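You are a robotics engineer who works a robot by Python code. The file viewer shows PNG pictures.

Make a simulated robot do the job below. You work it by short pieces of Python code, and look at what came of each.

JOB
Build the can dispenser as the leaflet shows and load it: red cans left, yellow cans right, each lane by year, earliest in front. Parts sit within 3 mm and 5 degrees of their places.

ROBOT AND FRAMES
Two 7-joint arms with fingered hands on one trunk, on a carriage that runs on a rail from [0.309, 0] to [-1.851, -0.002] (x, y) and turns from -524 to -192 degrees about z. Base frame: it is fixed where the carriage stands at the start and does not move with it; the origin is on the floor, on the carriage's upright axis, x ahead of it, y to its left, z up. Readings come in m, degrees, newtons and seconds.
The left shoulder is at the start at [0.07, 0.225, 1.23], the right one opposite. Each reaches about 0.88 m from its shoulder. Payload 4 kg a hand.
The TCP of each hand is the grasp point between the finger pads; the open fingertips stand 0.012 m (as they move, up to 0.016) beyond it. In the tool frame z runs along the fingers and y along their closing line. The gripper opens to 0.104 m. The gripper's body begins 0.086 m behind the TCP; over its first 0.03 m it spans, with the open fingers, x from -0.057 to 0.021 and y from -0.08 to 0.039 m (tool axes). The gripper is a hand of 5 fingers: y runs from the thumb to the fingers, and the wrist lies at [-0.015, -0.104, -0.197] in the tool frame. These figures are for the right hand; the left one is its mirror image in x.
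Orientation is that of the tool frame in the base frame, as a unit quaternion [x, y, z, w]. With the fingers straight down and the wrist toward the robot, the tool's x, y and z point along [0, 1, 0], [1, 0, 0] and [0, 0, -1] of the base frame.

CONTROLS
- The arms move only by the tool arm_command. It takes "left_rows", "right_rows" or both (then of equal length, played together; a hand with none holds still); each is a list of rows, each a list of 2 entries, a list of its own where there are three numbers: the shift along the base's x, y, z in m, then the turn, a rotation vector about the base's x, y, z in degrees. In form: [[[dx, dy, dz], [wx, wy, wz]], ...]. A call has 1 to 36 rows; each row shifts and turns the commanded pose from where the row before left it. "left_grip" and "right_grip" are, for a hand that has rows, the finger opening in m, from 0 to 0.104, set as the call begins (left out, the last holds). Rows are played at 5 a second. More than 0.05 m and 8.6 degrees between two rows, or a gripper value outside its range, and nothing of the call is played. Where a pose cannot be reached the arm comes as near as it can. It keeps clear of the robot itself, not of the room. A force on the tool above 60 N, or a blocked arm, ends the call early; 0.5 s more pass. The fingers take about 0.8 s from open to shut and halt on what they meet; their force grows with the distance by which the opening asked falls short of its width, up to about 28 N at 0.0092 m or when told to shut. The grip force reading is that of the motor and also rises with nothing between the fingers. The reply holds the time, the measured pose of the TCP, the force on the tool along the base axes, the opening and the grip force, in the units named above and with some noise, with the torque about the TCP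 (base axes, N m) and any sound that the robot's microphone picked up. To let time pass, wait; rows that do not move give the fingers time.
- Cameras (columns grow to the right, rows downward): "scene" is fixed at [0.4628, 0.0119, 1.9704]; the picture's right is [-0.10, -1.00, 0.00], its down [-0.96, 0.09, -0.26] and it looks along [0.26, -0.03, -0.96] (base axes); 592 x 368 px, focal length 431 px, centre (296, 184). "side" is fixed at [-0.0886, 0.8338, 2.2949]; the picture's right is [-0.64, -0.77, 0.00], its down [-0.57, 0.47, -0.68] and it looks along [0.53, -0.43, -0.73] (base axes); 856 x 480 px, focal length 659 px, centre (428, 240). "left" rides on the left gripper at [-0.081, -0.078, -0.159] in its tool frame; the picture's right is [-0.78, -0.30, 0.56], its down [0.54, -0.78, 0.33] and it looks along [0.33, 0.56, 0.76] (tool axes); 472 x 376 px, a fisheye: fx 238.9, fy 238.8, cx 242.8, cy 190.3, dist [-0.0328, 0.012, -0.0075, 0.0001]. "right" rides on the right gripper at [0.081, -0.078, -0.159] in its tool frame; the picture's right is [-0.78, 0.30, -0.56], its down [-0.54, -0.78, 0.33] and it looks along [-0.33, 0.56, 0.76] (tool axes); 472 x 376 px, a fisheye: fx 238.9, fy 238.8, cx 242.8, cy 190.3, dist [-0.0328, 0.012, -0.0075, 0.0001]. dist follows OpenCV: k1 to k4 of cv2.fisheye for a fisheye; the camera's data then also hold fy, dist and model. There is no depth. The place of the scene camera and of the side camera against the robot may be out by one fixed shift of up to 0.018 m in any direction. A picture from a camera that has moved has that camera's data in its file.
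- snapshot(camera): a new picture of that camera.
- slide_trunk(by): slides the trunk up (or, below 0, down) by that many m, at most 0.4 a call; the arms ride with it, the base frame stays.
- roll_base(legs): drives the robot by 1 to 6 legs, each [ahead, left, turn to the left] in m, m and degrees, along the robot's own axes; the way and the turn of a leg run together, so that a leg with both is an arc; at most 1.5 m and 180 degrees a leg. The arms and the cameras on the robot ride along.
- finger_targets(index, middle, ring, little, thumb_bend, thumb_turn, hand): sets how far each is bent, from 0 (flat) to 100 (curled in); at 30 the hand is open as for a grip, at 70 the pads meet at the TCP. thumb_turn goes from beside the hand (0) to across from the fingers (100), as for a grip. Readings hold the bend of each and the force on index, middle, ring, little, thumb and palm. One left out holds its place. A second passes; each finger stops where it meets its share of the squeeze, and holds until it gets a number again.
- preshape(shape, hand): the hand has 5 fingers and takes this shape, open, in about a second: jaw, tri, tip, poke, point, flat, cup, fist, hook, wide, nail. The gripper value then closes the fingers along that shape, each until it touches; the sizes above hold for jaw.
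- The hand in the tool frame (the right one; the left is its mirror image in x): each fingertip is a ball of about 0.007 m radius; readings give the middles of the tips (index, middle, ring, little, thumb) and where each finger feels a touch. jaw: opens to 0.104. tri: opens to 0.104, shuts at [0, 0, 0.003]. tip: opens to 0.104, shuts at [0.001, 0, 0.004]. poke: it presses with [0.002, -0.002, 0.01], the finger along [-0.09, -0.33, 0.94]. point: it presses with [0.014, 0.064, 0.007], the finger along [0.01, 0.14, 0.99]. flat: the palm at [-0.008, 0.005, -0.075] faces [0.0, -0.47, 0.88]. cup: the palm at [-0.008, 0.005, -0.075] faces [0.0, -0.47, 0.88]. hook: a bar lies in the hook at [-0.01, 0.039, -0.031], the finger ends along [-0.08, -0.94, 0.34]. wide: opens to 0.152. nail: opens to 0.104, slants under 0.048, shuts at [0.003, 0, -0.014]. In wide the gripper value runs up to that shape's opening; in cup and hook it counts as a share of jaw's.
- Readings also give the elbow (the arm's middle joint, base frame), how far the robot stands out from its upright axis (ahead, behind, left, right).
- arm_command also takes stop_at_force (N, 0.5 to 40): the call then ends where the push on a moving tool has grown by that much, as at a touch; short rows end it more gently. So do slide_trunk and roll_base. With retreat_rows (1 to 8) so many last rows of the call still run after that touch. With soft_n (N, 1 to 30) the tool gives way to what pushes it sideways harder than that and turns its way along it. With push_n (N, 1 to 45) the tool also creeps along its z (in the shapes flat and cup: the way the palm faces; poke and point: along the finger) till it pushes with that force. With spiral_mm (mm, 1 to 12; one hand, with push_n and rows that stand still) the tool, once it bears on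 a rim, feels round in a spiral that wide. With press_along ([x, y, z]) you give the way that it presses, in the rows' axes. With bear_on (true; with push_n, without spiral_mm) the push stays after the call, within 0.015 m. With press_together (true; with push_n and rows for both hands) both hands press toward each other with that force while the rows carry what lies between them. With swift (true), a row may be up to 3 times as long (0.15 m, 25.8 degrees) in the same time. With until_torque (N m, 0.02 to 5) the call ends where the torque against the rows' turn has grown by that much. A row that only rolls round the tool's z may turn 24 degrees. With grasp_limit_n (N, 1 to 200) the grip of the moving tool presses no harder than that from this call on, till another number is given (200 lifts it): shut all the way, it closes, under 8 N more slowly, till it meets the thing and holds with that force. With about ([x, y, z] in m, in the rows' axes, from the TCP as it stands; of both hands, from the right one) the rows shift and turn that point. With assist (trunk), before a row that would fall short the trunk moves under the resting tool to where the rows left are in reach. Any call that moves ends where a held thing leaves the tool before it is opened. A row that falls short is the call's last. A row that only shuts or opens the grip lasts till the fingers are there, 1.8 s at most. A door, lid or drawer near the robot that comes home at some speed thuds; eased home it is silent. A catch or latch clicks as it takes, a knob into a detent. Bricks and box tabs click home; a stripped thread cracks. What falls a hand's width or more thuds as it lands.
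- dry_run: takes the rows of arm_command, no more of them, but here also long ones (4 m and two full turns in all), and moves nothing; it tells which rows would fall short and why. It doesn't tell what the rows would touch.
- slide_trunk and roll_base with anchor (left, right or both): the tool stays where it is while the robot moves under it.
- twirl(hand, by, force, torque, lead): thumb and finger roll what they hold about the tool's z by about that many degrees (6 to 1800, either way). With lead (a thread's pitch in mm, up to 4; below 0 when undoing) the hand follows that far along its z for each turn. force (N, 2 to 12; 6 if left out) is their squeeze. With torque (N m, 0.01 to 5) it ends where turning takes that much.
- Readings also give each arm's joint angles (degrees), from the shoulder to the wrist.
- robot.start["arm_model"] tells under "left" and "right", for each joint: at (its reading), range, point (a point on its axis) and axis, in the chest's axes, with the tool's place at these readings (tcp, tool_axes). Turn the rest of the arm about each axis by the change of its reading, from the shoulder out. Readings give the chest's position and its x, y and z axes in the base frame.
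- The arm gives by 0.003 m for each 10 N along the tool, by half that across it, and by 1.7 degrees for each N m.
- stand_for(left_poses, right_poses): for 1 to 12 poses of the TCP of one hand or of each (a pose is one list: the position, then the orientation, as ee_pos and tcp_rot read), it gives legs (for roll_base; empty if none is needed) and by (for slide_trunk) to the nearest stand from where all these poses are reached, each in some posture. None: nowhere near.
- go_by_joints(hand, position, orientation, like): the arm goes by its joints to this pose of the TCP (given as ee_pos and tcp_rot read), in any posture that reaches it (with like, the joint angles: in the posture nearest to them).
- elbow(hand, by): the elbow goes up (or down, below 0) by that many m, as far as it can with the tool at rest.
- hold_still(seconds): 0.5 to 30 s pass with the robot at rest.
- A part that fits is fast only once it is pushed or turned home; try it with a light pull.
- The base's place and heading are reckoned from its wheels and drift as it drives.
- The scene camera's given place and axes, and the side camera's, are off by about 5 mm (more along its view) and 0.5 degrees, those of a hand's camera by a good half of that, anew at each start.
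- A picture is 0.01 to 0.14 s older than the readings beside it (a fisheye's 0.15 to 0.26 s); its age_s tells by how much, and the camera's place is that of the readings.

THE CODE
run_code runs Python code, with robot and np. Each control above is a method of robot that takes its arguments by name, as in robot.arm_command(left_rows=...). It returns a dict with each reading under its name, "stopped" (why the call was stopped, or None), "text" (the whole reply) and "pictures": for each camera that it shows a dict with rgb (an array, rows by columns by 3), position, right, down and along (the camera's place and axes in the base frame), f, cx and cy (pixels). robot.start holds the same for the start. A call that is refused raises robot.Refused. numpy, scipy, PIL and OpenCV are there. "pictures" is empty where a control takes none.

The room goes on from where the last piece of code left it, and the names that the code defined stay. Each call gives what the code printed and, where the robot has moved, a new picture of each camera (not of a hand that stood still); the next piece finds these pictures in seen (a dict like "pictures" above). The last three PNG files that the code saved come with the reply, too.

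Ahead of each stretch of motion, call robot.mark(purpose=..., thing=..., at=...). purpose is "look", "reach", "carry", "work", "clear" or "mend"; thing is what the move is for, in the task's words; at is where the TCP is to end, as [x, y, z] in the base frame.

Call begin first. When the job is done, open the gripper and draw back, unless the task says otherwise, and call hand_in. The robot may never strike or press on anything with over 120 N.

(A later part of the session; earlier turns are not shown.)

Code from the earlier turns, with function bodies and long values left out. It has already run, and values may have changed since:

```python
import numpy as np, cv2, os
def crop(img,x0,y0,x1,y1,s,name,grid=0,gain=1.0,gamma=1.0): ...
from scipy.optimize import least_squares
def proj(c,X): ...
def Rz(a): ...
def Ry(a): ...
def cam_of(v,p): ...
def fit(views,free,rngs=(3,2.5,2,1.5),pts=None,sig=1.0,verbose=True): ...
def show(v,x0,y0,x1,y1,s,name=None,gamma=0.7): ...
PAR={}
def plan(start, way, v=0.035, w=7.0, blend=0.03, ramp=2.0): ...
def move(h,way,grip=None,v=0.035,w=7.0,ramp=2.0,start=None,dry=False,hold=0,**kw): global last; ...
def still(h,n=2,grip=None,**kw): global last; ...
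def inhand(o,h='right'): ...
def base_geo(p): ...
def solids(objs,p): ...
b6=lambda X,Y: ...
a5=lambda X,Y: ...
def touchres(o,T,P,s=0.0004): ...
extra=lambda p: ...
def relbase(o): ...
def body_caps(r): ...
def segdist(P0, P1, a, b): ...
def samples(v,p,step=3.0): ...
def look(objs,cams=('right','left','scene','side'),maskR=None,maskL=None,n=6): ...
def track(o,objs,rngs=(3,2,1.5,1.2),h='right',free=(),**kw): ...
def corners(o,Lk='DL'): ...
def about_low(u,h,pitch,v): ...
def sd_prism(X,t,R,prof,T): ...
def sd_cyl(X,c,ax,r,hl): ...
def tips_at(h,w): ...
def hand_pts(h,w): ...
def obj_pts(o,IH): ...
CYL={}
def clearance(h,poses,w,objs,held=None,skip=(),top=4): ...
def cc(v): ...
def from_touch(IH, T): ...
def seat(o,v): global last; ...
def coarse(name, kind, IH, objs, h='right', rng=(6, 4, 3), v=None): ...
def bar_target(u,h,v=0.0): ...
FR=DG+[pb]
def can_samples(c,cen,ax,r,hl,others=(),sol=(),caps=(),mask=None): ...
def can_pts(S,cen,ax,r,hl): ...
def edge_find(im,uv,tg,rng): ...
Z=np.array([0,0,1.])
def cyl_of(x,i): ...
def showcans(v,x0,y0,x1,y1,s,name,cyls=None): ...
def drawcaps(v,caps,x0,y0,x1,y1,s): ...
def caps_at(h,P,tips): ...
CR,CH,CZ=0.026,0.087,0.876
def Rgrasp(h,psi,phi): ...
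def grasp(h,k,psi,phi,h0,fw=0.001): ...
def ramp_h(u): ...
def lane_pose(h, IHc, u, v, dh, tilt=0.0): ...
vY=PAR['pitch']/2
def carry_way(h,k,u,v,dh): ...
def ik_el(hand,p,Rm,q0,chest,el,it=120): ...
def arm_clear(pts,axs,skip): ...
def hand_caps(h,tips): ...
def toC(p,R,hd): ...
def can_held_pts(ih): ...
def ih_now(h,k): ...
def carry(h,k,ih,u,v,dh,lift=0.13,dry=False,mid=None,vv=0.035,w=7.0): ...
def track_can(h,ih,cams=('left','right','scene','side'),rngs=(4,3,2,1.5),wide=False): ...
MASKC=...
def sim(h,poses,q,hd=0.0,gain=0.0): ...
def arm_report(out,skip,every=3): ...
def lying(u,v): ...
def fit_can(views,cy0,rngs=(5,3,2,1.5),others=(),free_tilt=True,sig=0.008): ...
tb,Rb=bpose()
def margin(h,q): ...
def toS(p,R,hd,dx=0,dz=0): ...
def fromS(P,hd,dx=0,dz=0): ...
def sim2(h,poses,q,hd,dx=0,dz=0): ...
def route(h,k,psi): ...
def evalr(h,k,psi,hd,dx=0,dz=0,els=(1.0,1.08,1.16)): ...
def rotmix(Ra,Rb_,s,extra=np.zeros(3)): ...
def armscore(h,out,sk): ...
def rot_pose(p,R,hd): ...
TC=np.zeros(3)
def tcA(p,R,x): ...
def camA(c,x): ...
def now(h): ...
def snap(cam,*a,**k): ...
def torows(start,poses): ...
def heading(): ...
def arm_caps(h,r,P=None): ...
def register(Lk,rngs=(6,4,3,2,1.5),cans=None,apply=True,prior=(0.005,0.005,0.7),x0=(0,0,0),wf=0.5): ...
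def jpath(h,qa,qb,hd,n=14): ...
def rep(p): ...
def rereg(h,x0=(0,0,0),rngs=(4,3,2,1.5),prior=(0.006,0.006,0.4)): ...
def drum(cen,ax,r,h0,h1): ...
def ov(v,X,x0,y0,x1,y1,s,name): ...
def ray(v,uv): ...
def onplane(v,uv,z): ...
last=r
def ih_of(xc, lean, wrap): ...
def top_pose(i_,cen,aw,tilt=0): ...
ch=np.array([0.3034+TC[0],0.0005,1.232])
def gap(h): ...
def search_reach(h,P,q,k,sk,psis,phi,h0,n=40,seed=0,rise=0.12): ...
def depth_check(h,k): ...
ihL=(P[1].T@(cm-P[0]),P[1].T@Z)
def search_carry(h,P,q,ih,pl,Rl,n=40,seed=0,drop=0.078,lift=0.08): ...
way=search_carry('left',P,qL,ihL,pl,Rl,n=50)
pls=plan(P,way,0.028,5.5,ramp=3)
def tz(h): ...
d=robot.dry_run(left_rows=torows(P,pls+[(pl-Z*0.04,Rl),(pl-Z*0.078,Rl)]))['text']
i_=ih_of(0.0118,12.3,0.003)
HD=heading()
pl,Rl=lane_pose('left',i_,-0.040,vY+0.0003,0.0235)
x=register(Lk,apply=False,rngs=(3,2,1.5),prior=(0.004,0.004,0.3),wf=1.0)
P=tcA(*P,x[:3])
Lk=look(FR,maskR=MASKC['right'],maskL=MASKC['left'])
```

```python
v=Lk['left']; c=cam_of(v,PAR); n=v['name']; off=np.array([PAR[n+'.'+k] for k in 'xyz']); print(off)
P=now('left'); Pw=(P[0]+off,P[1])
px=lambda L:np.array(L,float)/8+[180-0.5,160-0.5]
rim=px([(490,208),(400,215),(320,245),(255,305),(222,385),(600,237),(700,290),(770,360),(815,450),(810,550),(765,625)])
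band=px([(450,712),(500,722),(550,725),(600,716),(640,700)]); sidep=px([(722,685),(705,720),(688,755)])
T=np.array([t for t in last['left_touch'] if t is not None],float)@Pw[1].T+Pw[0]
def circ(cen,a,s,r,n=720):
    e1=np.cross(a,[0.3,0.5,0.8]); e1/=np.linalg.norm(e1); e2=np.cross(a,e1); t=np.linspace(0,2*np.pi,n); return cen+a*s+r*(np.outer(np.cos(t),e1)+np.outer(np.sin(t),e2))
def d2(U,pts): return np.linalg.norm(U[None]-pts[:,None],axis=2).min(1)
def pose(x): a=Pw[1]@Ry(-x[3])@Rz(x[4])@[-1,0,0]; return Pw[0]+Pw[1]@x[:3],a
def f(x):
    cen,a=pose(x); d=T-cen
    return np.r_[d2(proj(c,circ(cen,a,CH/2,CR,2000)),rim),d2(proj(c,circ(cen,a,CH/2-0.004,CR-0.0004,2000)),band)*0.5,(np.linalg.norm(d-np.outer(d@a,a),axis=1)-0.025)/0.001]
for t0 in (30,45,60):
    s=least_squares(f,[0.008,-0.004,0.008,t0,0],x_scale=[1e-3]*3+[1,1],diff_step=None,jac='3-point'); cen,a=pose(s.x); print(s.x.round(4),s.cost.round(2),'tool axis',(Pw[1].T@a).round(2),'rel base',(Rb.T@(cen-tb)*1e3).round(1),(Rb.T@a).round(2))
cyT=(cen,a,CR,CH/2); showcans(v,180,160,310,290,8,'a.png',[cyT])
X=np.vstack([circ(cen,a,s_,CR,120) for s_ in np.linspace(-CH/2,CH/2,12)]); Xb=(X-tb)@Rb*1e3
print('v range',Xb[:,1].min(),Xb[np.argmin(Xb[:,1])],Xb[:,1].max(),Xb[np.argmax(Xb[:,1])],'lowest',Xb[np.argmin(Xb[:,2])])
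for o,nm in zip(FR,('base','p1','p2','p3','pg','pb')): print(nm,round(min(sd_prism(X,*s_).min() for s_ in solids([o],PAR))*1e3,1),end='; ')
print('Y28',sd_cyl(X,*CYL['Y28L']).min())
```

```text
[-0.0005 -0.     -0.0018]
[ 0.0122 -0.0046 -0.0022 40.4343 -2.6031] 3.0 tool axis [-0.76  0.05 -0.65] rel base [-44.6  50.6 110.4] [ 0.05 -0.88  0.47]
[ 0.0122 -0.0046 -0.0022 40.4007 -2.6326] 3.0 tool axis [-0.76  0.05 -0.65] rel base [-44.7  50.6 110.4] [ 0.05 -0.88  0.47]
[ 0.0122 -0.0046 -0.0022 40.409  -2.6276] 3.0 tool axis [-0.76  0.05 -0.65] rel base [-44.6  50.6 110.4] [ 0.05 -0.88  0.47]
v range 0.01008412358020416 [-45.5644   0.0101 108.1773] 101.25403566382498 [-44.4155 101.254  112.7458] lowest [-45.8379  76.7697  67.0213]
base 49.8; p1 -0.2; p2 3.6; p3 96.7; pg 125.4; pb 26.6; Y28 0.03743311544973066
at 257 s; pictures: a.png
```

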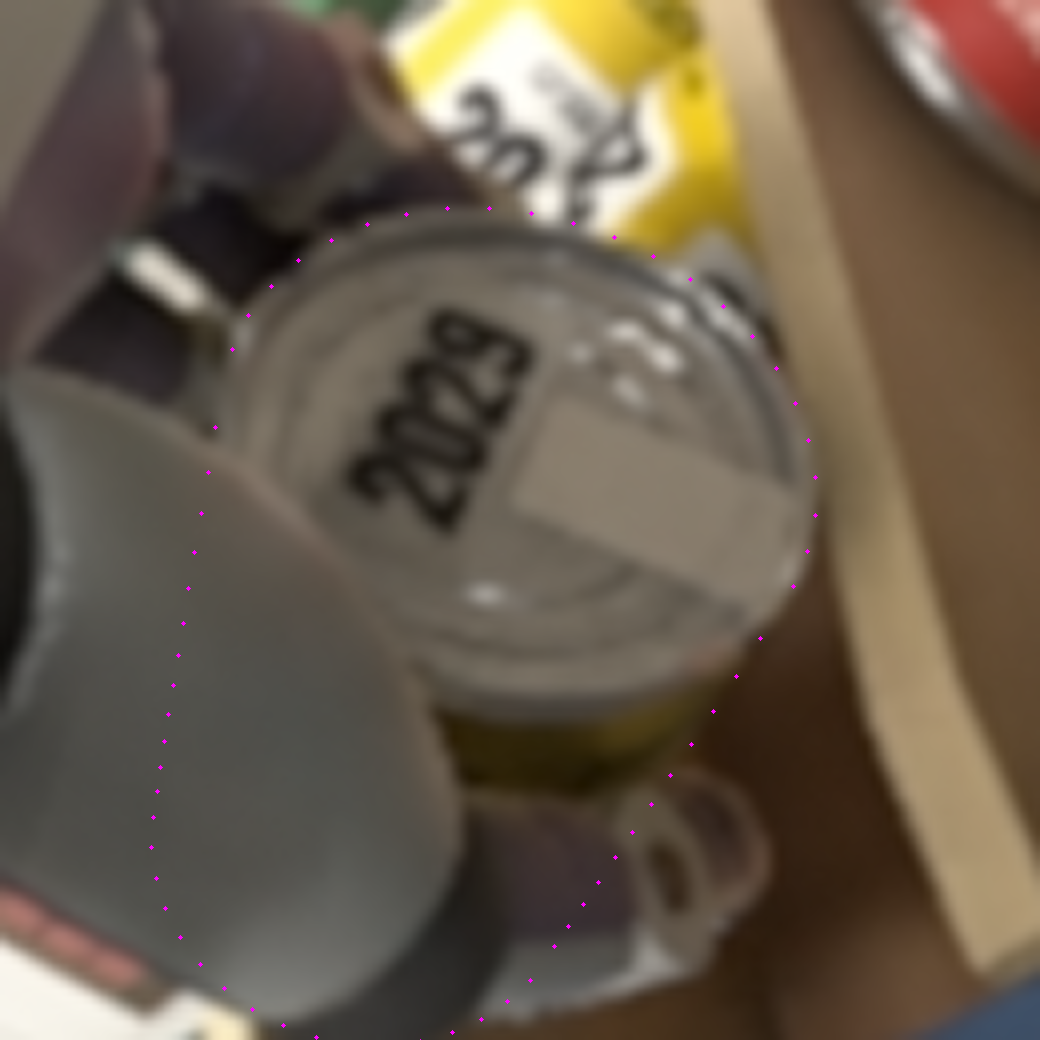

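```python
ihT=(np.array([0.0122,-0.0046,-0.0022]),Pw[1].T@a); P=now('left'); qL=last['left_joint angles']
def held_pts(i_):
    return np.vstack([circ(i_[0],i_[1],s_,CR,24) for s_ in np.linspace(-CH/2,CH/2,7)])
print(np.shape(can_held_pts(ihT)))
opts={}
for cen,yaw in (((0.805,0.215),-5),((0.80,0.24),-15),((0.80,0.19),-20),((0.745,0.07),0),((0.745,0.07),-20)):
  for lean in (28,40):
    t_=np.tan(np.radians(lean)); i_=(ihT[0],np.array([-1,0.05,-t_])/np.linalg.norm([-1,0.05,-t_]))
    zc=0.877+0.026*np.cos(np.radians(40.4-lean))+0.0435*np.sin(np.radians(40.4-lean))
    p,R=top_pose(i_,np.r_[cen,zc],Rz(yaw)@[0,-1,0])
    up=P[0]+Z*0.055; pm=np.r_[p[:2]*0.75+up[:2]*0.25,1.05]
    way=[(up,P[1]),(pm,rotmix(P[1],R,0.6)),(p+Z*0.05,R),(p,R)]
    pls=plan(P,way,0.025,5,ramp=3); out=sim('left',pls,qL,hd=HD); err,st,mg,ac,Q=armscore('left',out,[])
    print(cen,yaw,lean,len(pls),'err %.3f st %.0f mg %.0f ac %d'%(err,st,mg,ac),Q[-1].round(0),[c_[:3] for c_ in clearance('left',pls[5:-1],0.066,FR,held=can_held_pts(ihT),top=4) if c_[1]!='table'][:2],clearance('left',[(p,R)],0.07,FR,top=2))
    opts[(cen,yaw,lean)]=way
```

```text
(80, 3)
(0.805, 0.215) -5 28 19 err 0.000 st 4 mg 9 ac 70 [ 69.  44. -94. 121.  24. -94.  64.] [(22.3, 'p1', 'held'), (28.9, 'pb', 'held')] [(13.3, 'table', 'index2', 0), (36.8, 'R29', 'thumb0', 0)]
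(0.805, 0.215) -5 40 19 err 0.000 st 4 mg 5 ac 61 [  72.   36. -103.  117.   20. -102.   64.] [(23.8, 'p1', 'held'), (29.7, 'pb', 'held')] [(2.4, 'table', 'index2', 0), (37.7, 'R29', 'thumb0', 0)]
(0.8, 0.24) -15 28 20 err 0.000 st 5 mg 10 ac 61 [ 67.  53. -93. 125.  20. -83.  55.] [(22.0, 'p1', 'held'), (27.3, 'R29', 'thumb0')] [(13.3, 'table', 'index2', 0), (26.8, 'R29', 'thumb0', 0)]
(0.8, 0.24) -15 40 20 err 0.000 st 5 mg 9 ac 37 [  71.   45. -103.  123.   13.  -93.   57.] [(15.3, 'R29', 'wrist'), (24.3, 'p1', 'held')] [(2.4, 'table', 'index2', 0), (11.8, 'R29', 'wrist', 0)]
(0.8, 0.19) -20 28 18 err 0.000 st 5 mg 11 ac 68 [ 69.  46. -95. 125.  20. -85.  55.] [(22.0, 'p1', 'held'), (25.2, 'pb', 'held')] [(13.3, 'table', 'index2', 0), (31.9, 'pb', 'palm', 0)]
(0.8, 0.19) -20 40 18 err 0.000 st 5 mg 9 ac 59 [  72.   38. -105.  122.   14.  -95.   57.] [(17.5, 'pb', 'palm'), (23.3, 'p1', 'held')] [(2.4, 'table', 'index2', 0), (23.7, 'pb', 'palm', 0)]
(0.745, 0.07) 0 28 16 err 0.000 st 5 mg 2 ac 121 [  78.   14. -106.  115.   38. -110.   90.] [(-11.6, 'p1', 'middle2'), (-2.6, 'base', 'index2')] [(-8.0, 'p1', 'ring0', 0), (-7.5, 'base', 'index2', 0)]
(0.745, 0.07) 0 40 17 err 0.000 st 7 mg 2 ac 118 [  84.    4. -117.  108.   47. -111.   93.] [(-11.9, 'p1', 'middle2'), (-9.5, 'base', 'index2')] [(-11.8, 'base', 'index2', 0), (-7.3, 'p1', 'ring0', 0)]
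(0.745, 0.07) -20 28 17 err 0.000 st 6 mg 5 ac 101 [  72.   22. -102.  124.   24. -102.   70.] [(-9.8, 'p1', 'ring2'), (1.7, 'pb', 'middle1')] [(-5.5, 'p1', 'little1', 0), (0.1, 'base', 'middle2', 0)]
(0.745, 0.07) -20 40 17 err 0.000 st 6 mg 2 ac 103 [  76.   13. -112.  118.   25. -109.   73.] [(-7.9, 'p1', 'ring2'), (-4.0, 'base', 'index1')] [(-6.5, 'base', 'index1', 0), (-1.2, 'p1', 'little1', 0)]
at 257 s; pictures: none, as the robot has not moved
```

```python
lean=34; t_=np.tan(np.radians(lean)); i_=(ihT[0],np.array([-1,0.05,-t_])/np.linalg.norm([-1,0.05,-t_]))
zc=0.877+0.026*np.cos(np.radians(40.4-lean))+0.0435*np.sin(np.radians(40.4-lean))
p,R=top_pose(i_,np.r_[0.808,0.215,zc],Rz(-10)@[0,-1,0])
up=P[0]+Z*0.058; pm=np.r_[p[:2]*0.75+up[:2]*0.25,1.05]
way=[(up,P[1]),(pm,rotmix(P[1],R,0.7)),(p+Z*0.06,R),(p+Z*0.02,R)]
pls=plan(P,way,0.022,5,ramp=4); print(len(pls),clearance('left',pls[5:],0.06,FR,held=can_held_pts(ihT),top=4)); print(clearance('left',[(p,R)],0.07,FR,top=3))
d=robot.dry_run(left_rows=torows(P,pls+[(p,R)]))['text']; print(d)
if 'every row is in reach' in d:
    robot.mark(purpose='mend',thing='yellow 2029 can',at=rep(p))
    r=move('left',way,v=0.022,w=5,ramp=4)
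    if r['stopped'] is None:
        print(gap('left'),tz('left'))
        r=move('left',[(p-Z*0.005,R)],v=0.004,w=2,ramp=1,stop_at_force=3.0); print(now('left')[0]-p,gap('left'))
crop(snap('left'),160,140,330,310,6,'a.png',gamma=0.7);
```

```text
21 [(17.0, 'p1', 'held', 0), (19.2, 'table', 'held', 15), (32.1, 'pb', 'held', 1), (39.2, 'R29', 'thumb0', 15)]
[(7.9, 'table', 'index2', 0), (37.2, 'R29', 'wrist', 0), (45.6, 'leaflet', 'index1', 0)]
every row is in reach
left fingertips at the last pose, as now bent (base frame): [[0.83, 0.195, 0.894], [0.838, 0.209, 0.904], [0.84, 0.22, 0.915], [0.836, 0.225, 0.934], [0.78, 0.211, 0.897]]
left stop: None | t 261.6 F [-0.4, 0.7, -2.2] M [-0.01, 0.0, -0.01] w 0.038 gf 19.9 ff [5.5, 7.6, 4.8, 0.0, 17.5, 0.1] q [75.7, 42.2, -101.0, 122.1, 23.8, -94.6, 61.5]
    ["left joints allow a turn about the tool's z of: [240.0, -30.0]"]
   tcp [0.8111 0.2058 0.9183] rot vs down (zyx) [-12.59   0.03  33.84]
(array([52.4, 56. , 56.7]), [5.5, 7.6, 4.8, 0.0, 17.5, 0.1], 0.038) 0.75
left stop: stopped in row 8 (left hand): the force on the tool changed by as much as was asked; the commanded pose now lies on the row's line, as far along as the tool got | t 264.0 F [0.1, 0.0, -0.5] M [0.09, -0.02, 0.0] w 0.0381 gf 19.8 ff [5.9, 7.5, 5.2, 0.0, 17.1, 0.0] q [73.1, 41.0, -102.1, 120.0, 20.9, -93.8, 62.5]
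    ["left joints allow a turn about the tool's z of: [240.0, -30.0]", "stopped in row 8 (left hand): the force on the tool changed by as much as was asked; the commanded pose now lies on the row's line, as far along as the tool got"]
   tcp [0.8107 0.2041 0.8969] rot vs down (zyx) [-12.52   0.07  34.31]
[ 0.0001 -0.0012 -0.0021] (array([52.9, 56. , 57.6]), [5.9, 7.5, 5.2, 0.0, 17.1, 0.0], 0.0381)
at 264 s; pictures: scene, left, side, a.png
```

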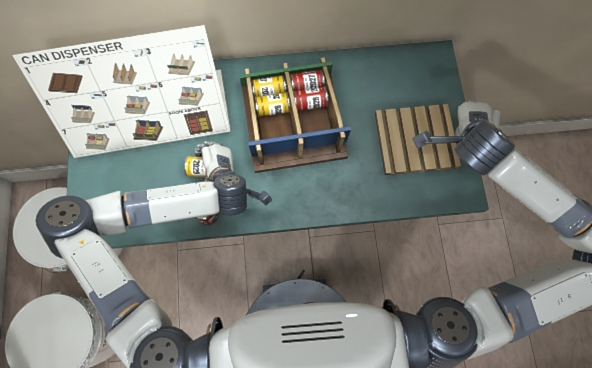

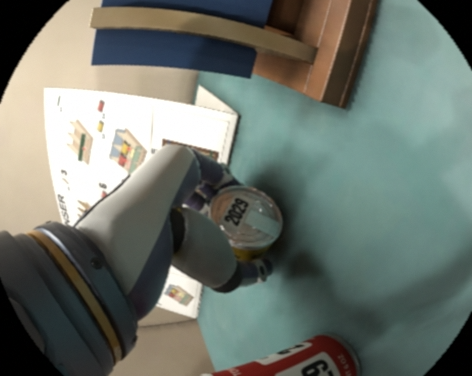

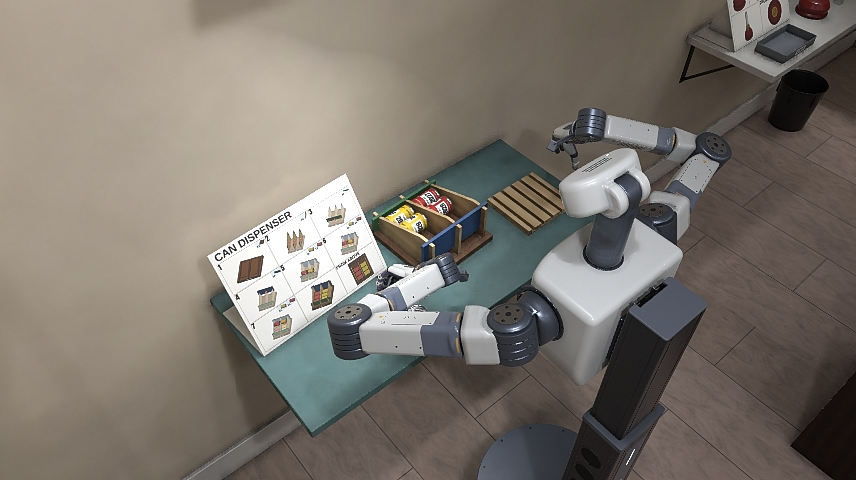

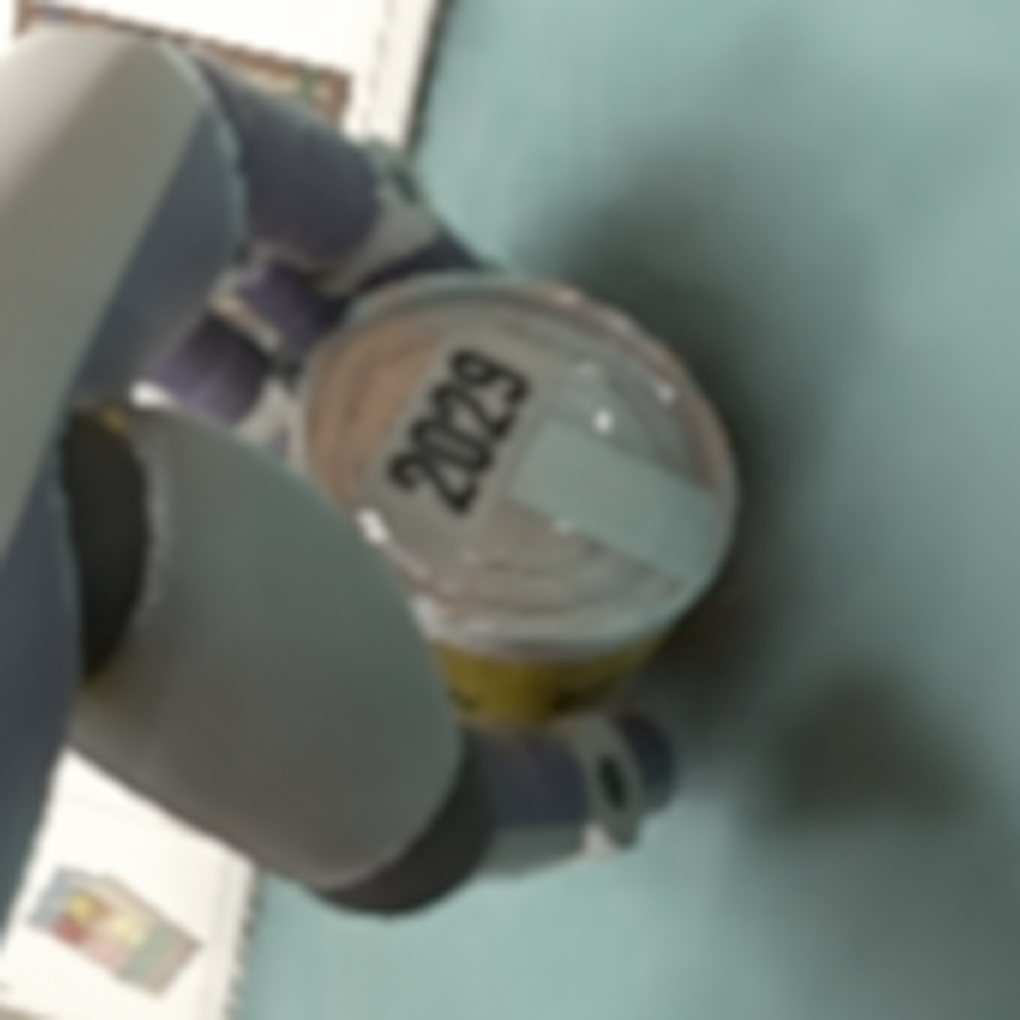

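```python
P=now('left'); cen=P[0]+P[1]@ihT[0]; aw=P[1]@ihT[1]; aw[2]=0; aw/=np.linalg.norm(aw); cen[2]=0.903
r=still('left',4,grip=0.074)
Lk=look(FR,maskR=MASKC['right'],maskL=MASKC['left'])
cyH=fit_can([Lk['scene'],Lk['left']],(cen,-aw,CR,CH/2),rngs=(5,4,3,2,1.5),sig=(0.006,0.005,0.001)); print(cen,aw,cyH)
showcans(Lk['left'],160,140,330,310,6,'a.png',[cyH]); showcans(Lk['scene'],160,120,280,230,8,'b.png',[cyH])
```

```text
left stop: None | t 265.8 F [0.0, 0.2, 0.3] M [0.01, -0.01, 0.0] w 0.0761 gf 0.1 ff [0.0, 0.0, 0.0, 0.0, 0.0, 0.0] q [73.0, 41.2, -102.1, 120.2, 20.9, -93.8, 62.6]
    ["left joints allow a turn about the tool's z of: [240.0, -30.0]"]
   tcp [0.8097 0.2042 0.8969] rot vs down (zyx) [-12.47   0.07  34.17]
n [21, 23] res 0.43 moved [-3.8 -4.9  6.9] [ 1.6 -2.4]
[0.8081 0.2137 0.903 ] [-0.1714 -0.9852  0.    ] (array([0.8043, 0.2088, 0.9099]), array([0.1984, 0.9792, 0.0419]), 0.025599999999999998, 0.0435)
at 266 s; pictures: scene, left, side, a.png, b.png
```

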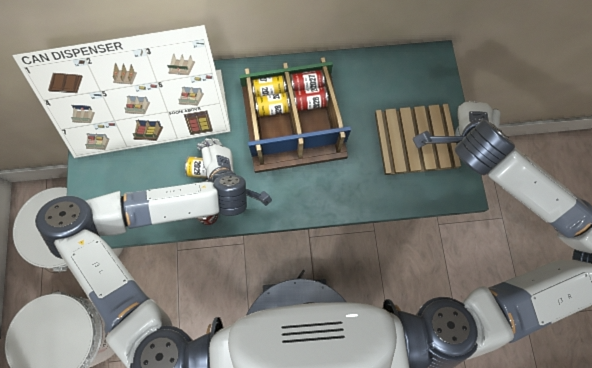

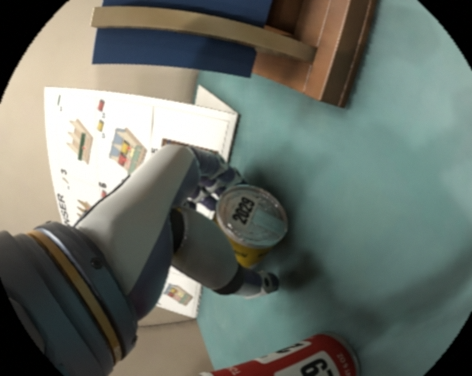

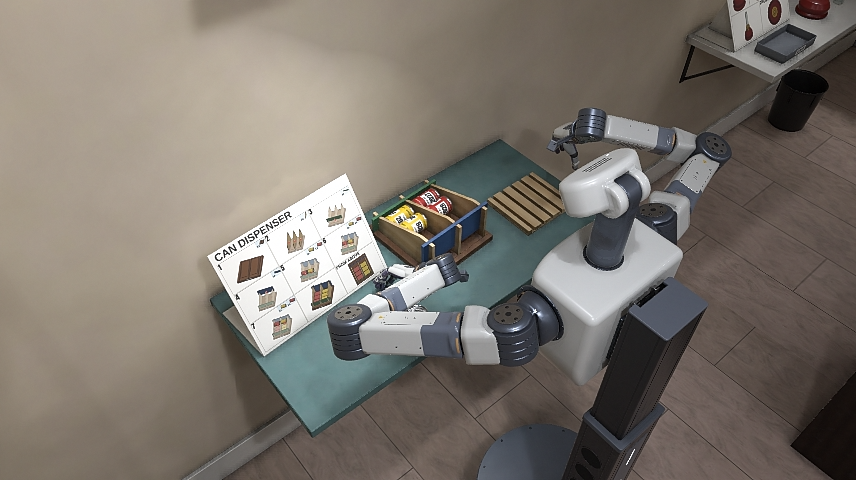

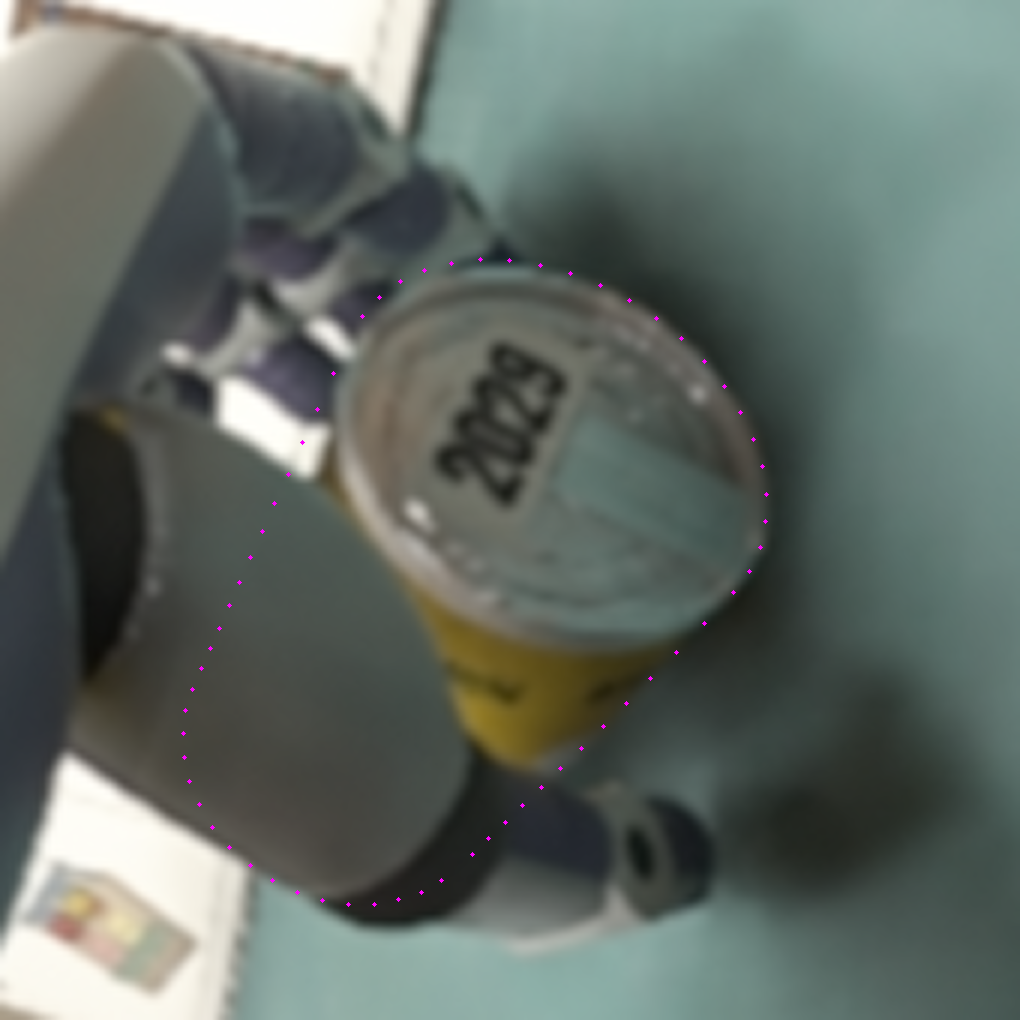

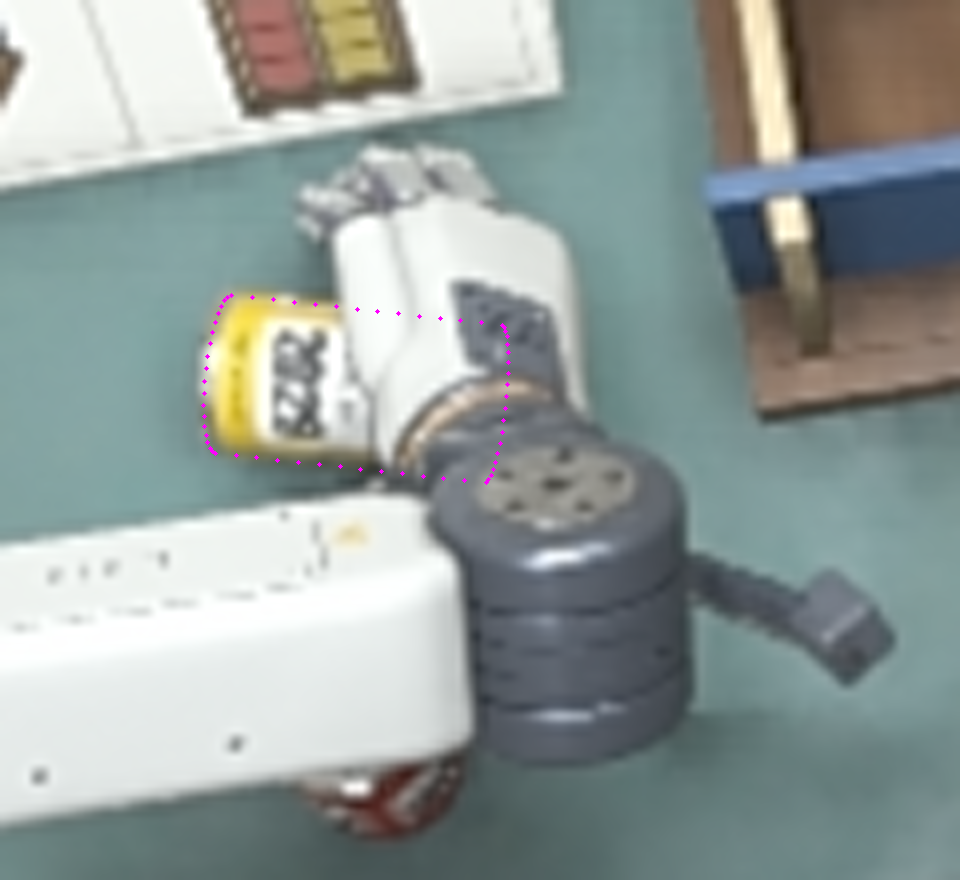

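```python
def fit_lying(views,cy0,rngs=(4,3,2,1.5),z=0.903):
    c0,a0=np.r_[cy0[0][:2],z],cy0[1]; cyf=lambda x:(c0+[x[0],x[1],0],Rz(x[2])@a0,CR-0.0003,CH/2); x=np.zeros(3); sol=solids(FR,PAR)
    for rng in rngs:
        M=[]
        for v in views:
            c=cam_of(v,PAR); S=can_samples(c,*cyf(x),sol=sol,caps=v['caps'],mask=v['mask'])
            if len(S)<3: continue
            X,dX=can_pts(S,*cyf(x)); uv=proj(c,X); tg=proj(c,X+1e-4*dX)-uv; tg/=np.linalg.norm(tg,axis=1)[:,None]; m,n,ok=edge_find(v['im'],uv,tg,rng)
            if ok.any(): M.append((c,S[ok],m[ok],n[ok]))
        f=lambda x:np.concatenate([((proj(c,can_pts(S,*cyf(x))[0])-m)*n).sum(1) for c,S,m,n in M]+[x/[0.006,0.006,3]])
        x=least_squares(f,x,loss='cauchy',f_scale=0.3*rng,x_scale=[1e-3,1e-3,1]).x
    print('n',[len(m[1]) for m in M],'res',np.median(np.abs(f(x))).round(2),'moved',(x*[1e3,1e3,1]).round(1)); return cyf(x)
cyS=fit_lying([Lk['scene']],(cen,-aw),rngs=(3,2,1.5)); print(cyS)
CYL['Y29']=cyS[:2]+(CR,CH/2); ihL=ih_of(0.009,7,0.003); ihL[0][1]=0
p,R=top_pose(ihL,cyS[0],-cyS[1]); P=now('left')
pls=plan(P,[(p+Z*0.012,R)],0.01,5); print(clearance('left',pls,0.076,FR,top=3))
r=move('left',[(p+Z*0.012,R)],v=0.01,w=5,hold=2)
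Lk=look(FR,maskR=MASKC['right'],maskL=MASKC['left'])
x=register({'left':Lk['left']},apply=False,rngs=(3,2,1.5),cans=['R29'],prior=(0.004,0.004,0.3))
cyH=fit_lying([Lk['left']],cyS); print(cyH)
showcans(Lk['left'],160,140,330,310,6,'a.png',[cyH]); showcans(Lk['scene'],160,120,280,230,8,'b.png',[cyH])
```

```text
n [22] res 0.39 moved [-3.4 -4.3 -4.9]
(array([0.8047, 0.2094, 0.903 ]), array([0.2553, 0.9669, 0.    ]), 0.025699999999999997, 0.0435)
[(4.3, 'Y29', 'thumb0', 0), (6.5, 'table', 'index2', 0), (29.4, 'R29', 'thumb0', 7)]
left stop: None | t 267.9 F [-0.1, -0.8, 0.0] M [-0.03, -0.01, 0.0] w 0.0761 gf 0.1 ff [0.1, 0.1, 0.0, 0.0, 0.0, 0.0] q [71.6, 57.7, -91.9, 124.1, 35.7, -66.3, 61.5]
    ["left joints allow a turn about the tool's z of: [220.0, -110.0]"]
   tcp [0.8035 0.2018 0.9152] rot vs down (zyx) [-14.58  -0.07   7.03]
reg [ 0.1 -1. ] -0.09 views [ 0.01 -0.06 -0.55  0.04 -0.04 -0.01] n [538] 37 med 0.15 inl 424
n [27] res 0.51 moved [ 2.2  4.6 -4.1]
(array([0.807, 0.214, 0.903]), array([0.3231, 0.9464, 0.    ]), 0.025699999999999997, 0.0435)
at 268 s; pictures: scene, left, side, a.png, b.png
```

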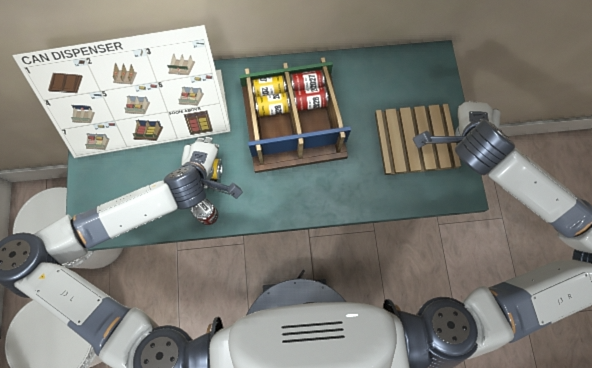

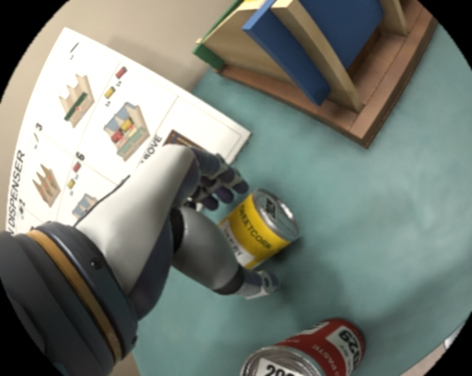

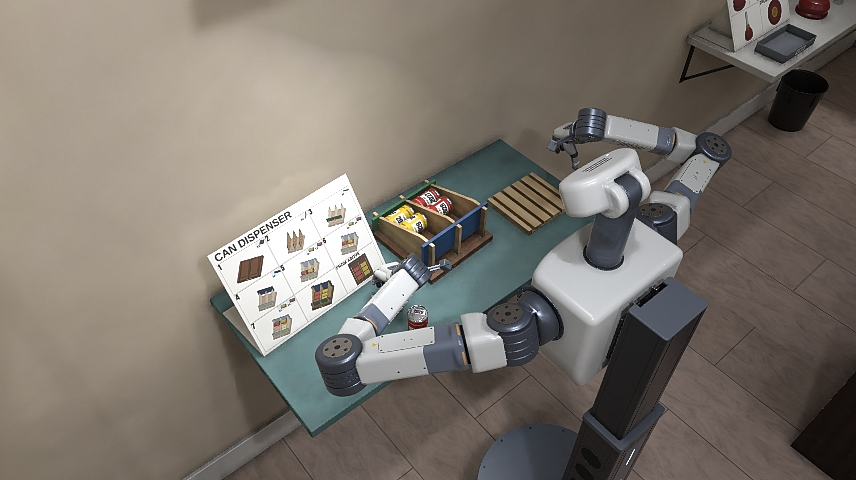

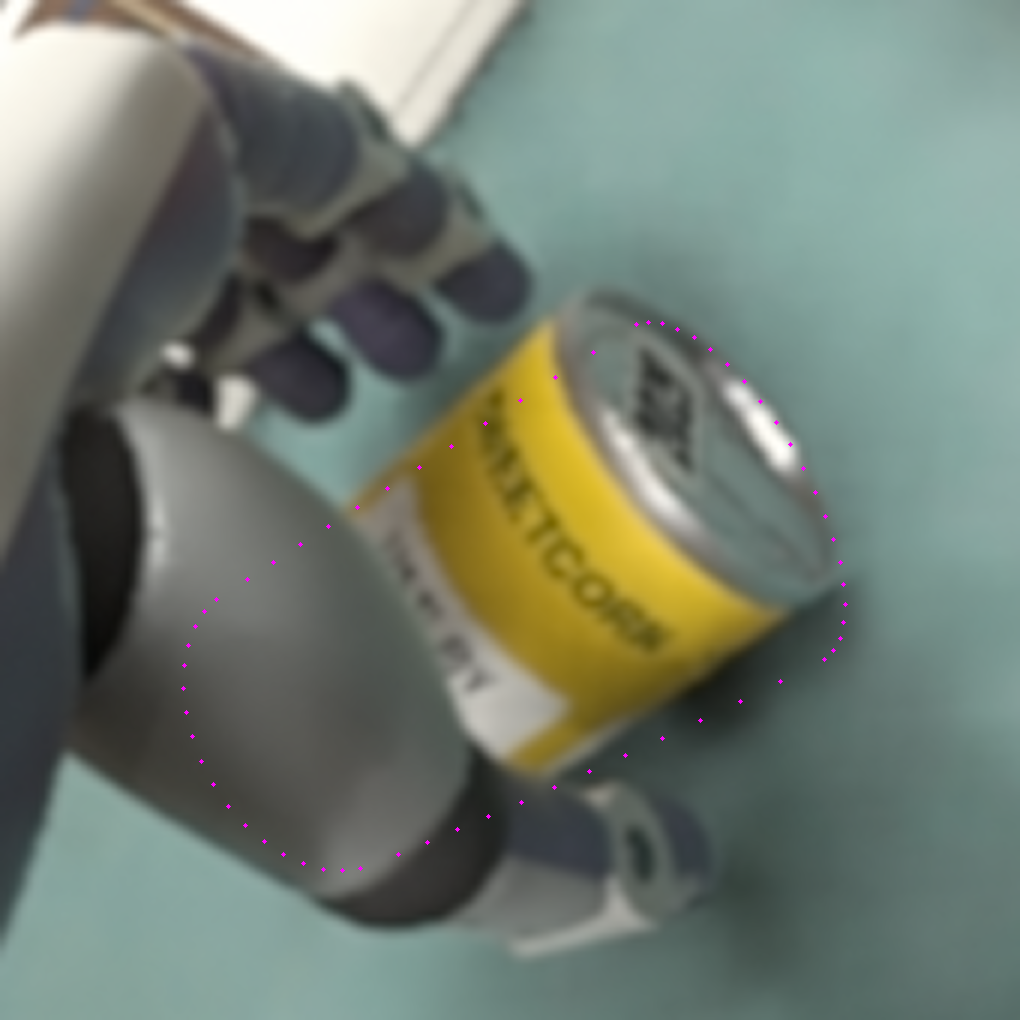

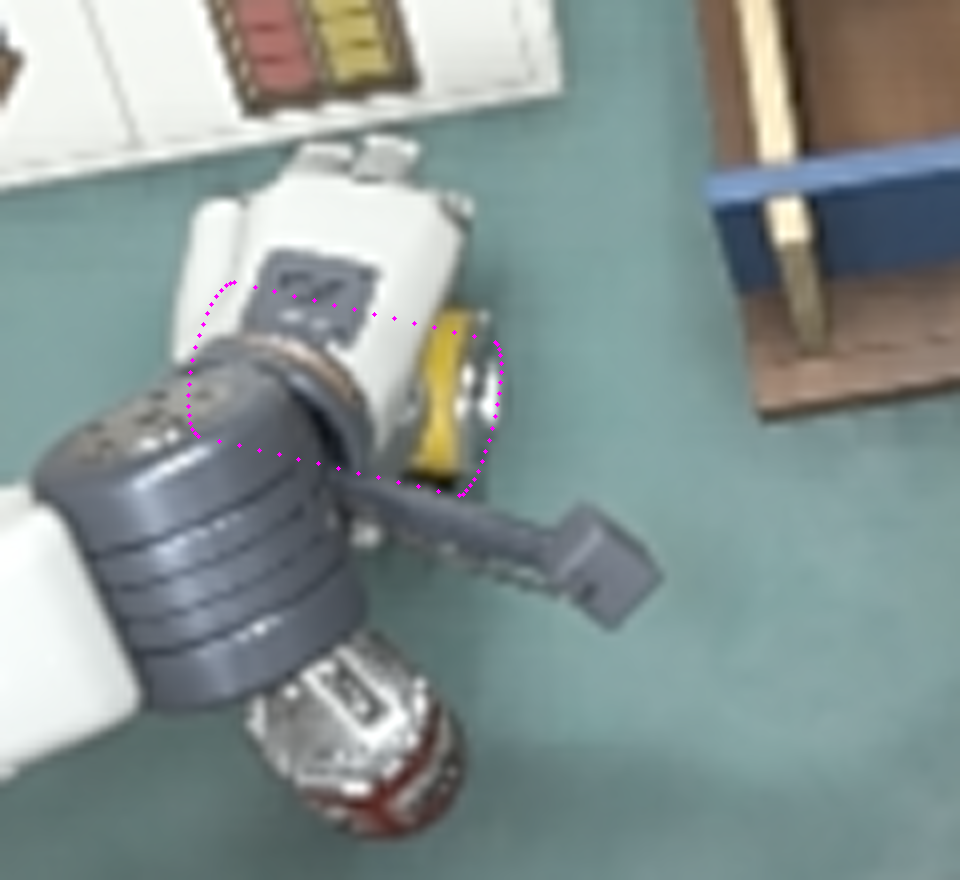

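```python
for dx in (0,0.002):
    cyH=fit_lying([Lk['left']],(cen+[dx,0,0],-aw),rngs=(3,2,1.5)); print(cyH)
showcans(Lk['left'],160,140,330,310,6,'a.png',[cyH]); showcans(Lk['scene'],160,120,280,230,8,'b.png',[cyH])
```

```text
n [30] res 0.25 moved [ 0.6 -0.2 -0.4]
(array([0.8087, 0.2135, 0.903 ]), array([0.1786, 0.9839, 0.    ]), 0.025699999999999997, 0.0435)
n [30] res 0.25 moved [-1.4 -0.2 -0.5]
(array([0.8087, 0.2135, 0.903 ]), array([0.1791, 0.9838, 0.    ]), 0.025699999999999997, 0.0435)
at 268 s; pictures: a.png, b.png
```

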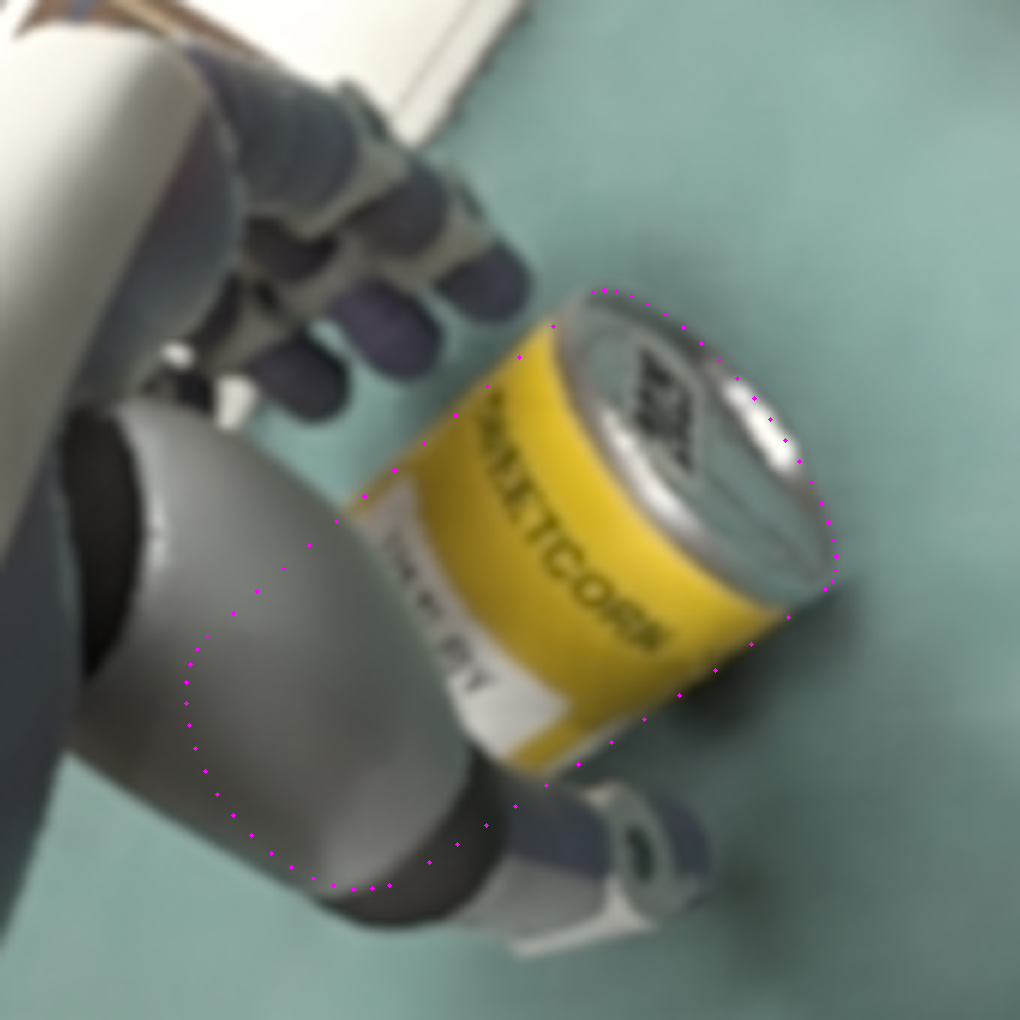

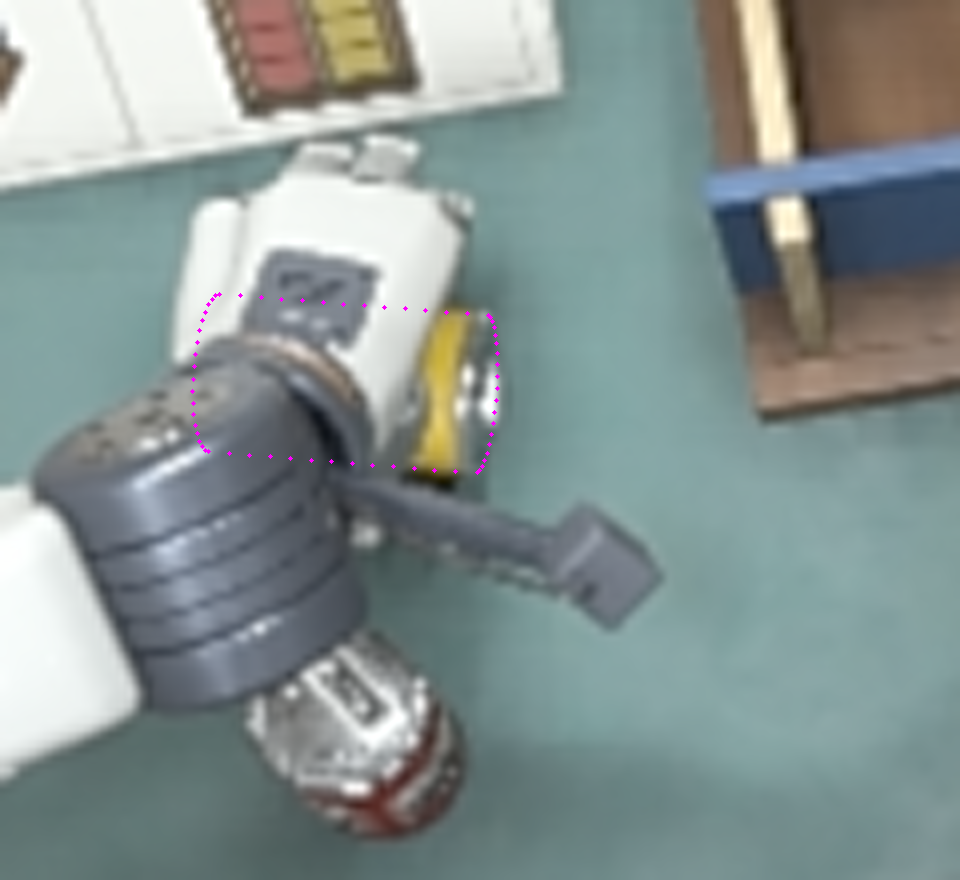

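```python
def applyreg(x):
    global HD,ch
    TC[:]=np.r_[Rz(x[2])[:2,:2]@TC[:2]+x[:2],TC[2]+x[2]]; HD=heading(); ch=np.array([0.3034+TC[0],0.0005,1.232]); print('TC',TC)
applyreg(x)
CYL['Y29']=(cyH[0]-cyH[1]*0.0003,cyH[1],CR,CH/2); ihL=ih_of(0.0085,7,0.003); ihL[0][1]=0
p,R=top_pose(ihL,CYL['Y29'][0],-cyH[1])
r=move('left',[(p,R)],v=0.006,w=2.5,ramp=1,hold=2); P=now('left'); print(P[0]-p)
r=still('left',7,grip=0.0,grasp_limit_n=20); print(gap('left'),tz('left'),last['left_touch'],last['left_bend'])
P=now('left'); ihL=(P[1].T@(CYL['Y29'][0]-P[0]),P[1].T@(-cyH[1])); print(ihL)
Lk=look(FR,maskR=MASKC['right'],maskL=MASKC['left'])
x=register({'left':Lk['left']},apply=False,rngs=(3,2,1.5),cans=['R29'],prior=(0.004,0.004,0.3))
cyH=fit_lying([Lk['left']],CYL['Y29'],rngs=(3,2,1.5)); Pw=tcA(*P,x[:3]); print(Pw[1].T@(cyH[0]-Pw[0]-Z*x[5]),Pw[1].T@(-cyH[1]))
imRef=Lk['left']['c']['rgb'].copy()
showcans(Lk['left'],140,130,320,320,5,'a.png',[cyH])
```

```text
TC [ 0.0013 -0.0002 -0.0018]
left stop: None | t 269.2 F [0.1, 0.4, -0.2] M [-0.02, 0.0, 0.0] w 0.0761 gf 0.1 ff [0.0, 0.0, 0.0, 0.0, 0.0, 0.1] q [71.7, 56.6, -93.7, 122.9, 33.6, -67.8, 66.3]
    ["left joints allow a turn about the tool's z of: [220.0, -110.0]"]
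   tcp [0.8065 0.2029 0.9028] rot vs down (zyx) [-10.51  -0.22   6.93]
[-0.0006 -0.0019 -0.0007]
left stop: None | t 271.8 F [0.6, 0.5, -0.1] M [0.03, -0.03, 0.02] w 0.0417 gf 20.5 ff [11.6, 5.4, 2.9, 0.9, 20.7, 0.0] q [71.6, 56.6, -93.7, 122.9, 33.6, -67.8, 66.3]
    ["left joints allow a turn about the tool's z of: [220.0, -110.0]"]
   tcp [0.8065 0.2031 0.9023] rot vs down (zyx) [-10.53  -0.22   6.98]
(array([60.8, 60.9, 60.3]), [11.6, 5.4, 2.9, 0.9, 20.7, 0.0], 0.0417) 1.93 [[-0.0066, 0.0232, 0.0029], [0.0104, 0.0222, 0.0026], [0.0273, 0.0214, 0.0005], [0.0415, 0.0194, -0.0101], [-0.0007, -0.0294, 0.0017]] [54.0, 55.0, 55.0, 60.0, 55.0, 100.0]
(array([0.0104, 0.0003, 0.0006]), array([-0.9926,  0.0037, -0.1215]))
reg [0.8 0.5] 0.09 views [ 0.05  0.03 -0.07 -0.04 -0.02  0.01] n [448] 27 med 0.13 inl 366
n [33] res 0.37 moved [-1.4  0.4  1.1]
[ 0.0091 -0.0014  0.0004] [-0.9924  0.0221 -0.1214]
at 272 s; pictures: scene, left, side, a.png
```

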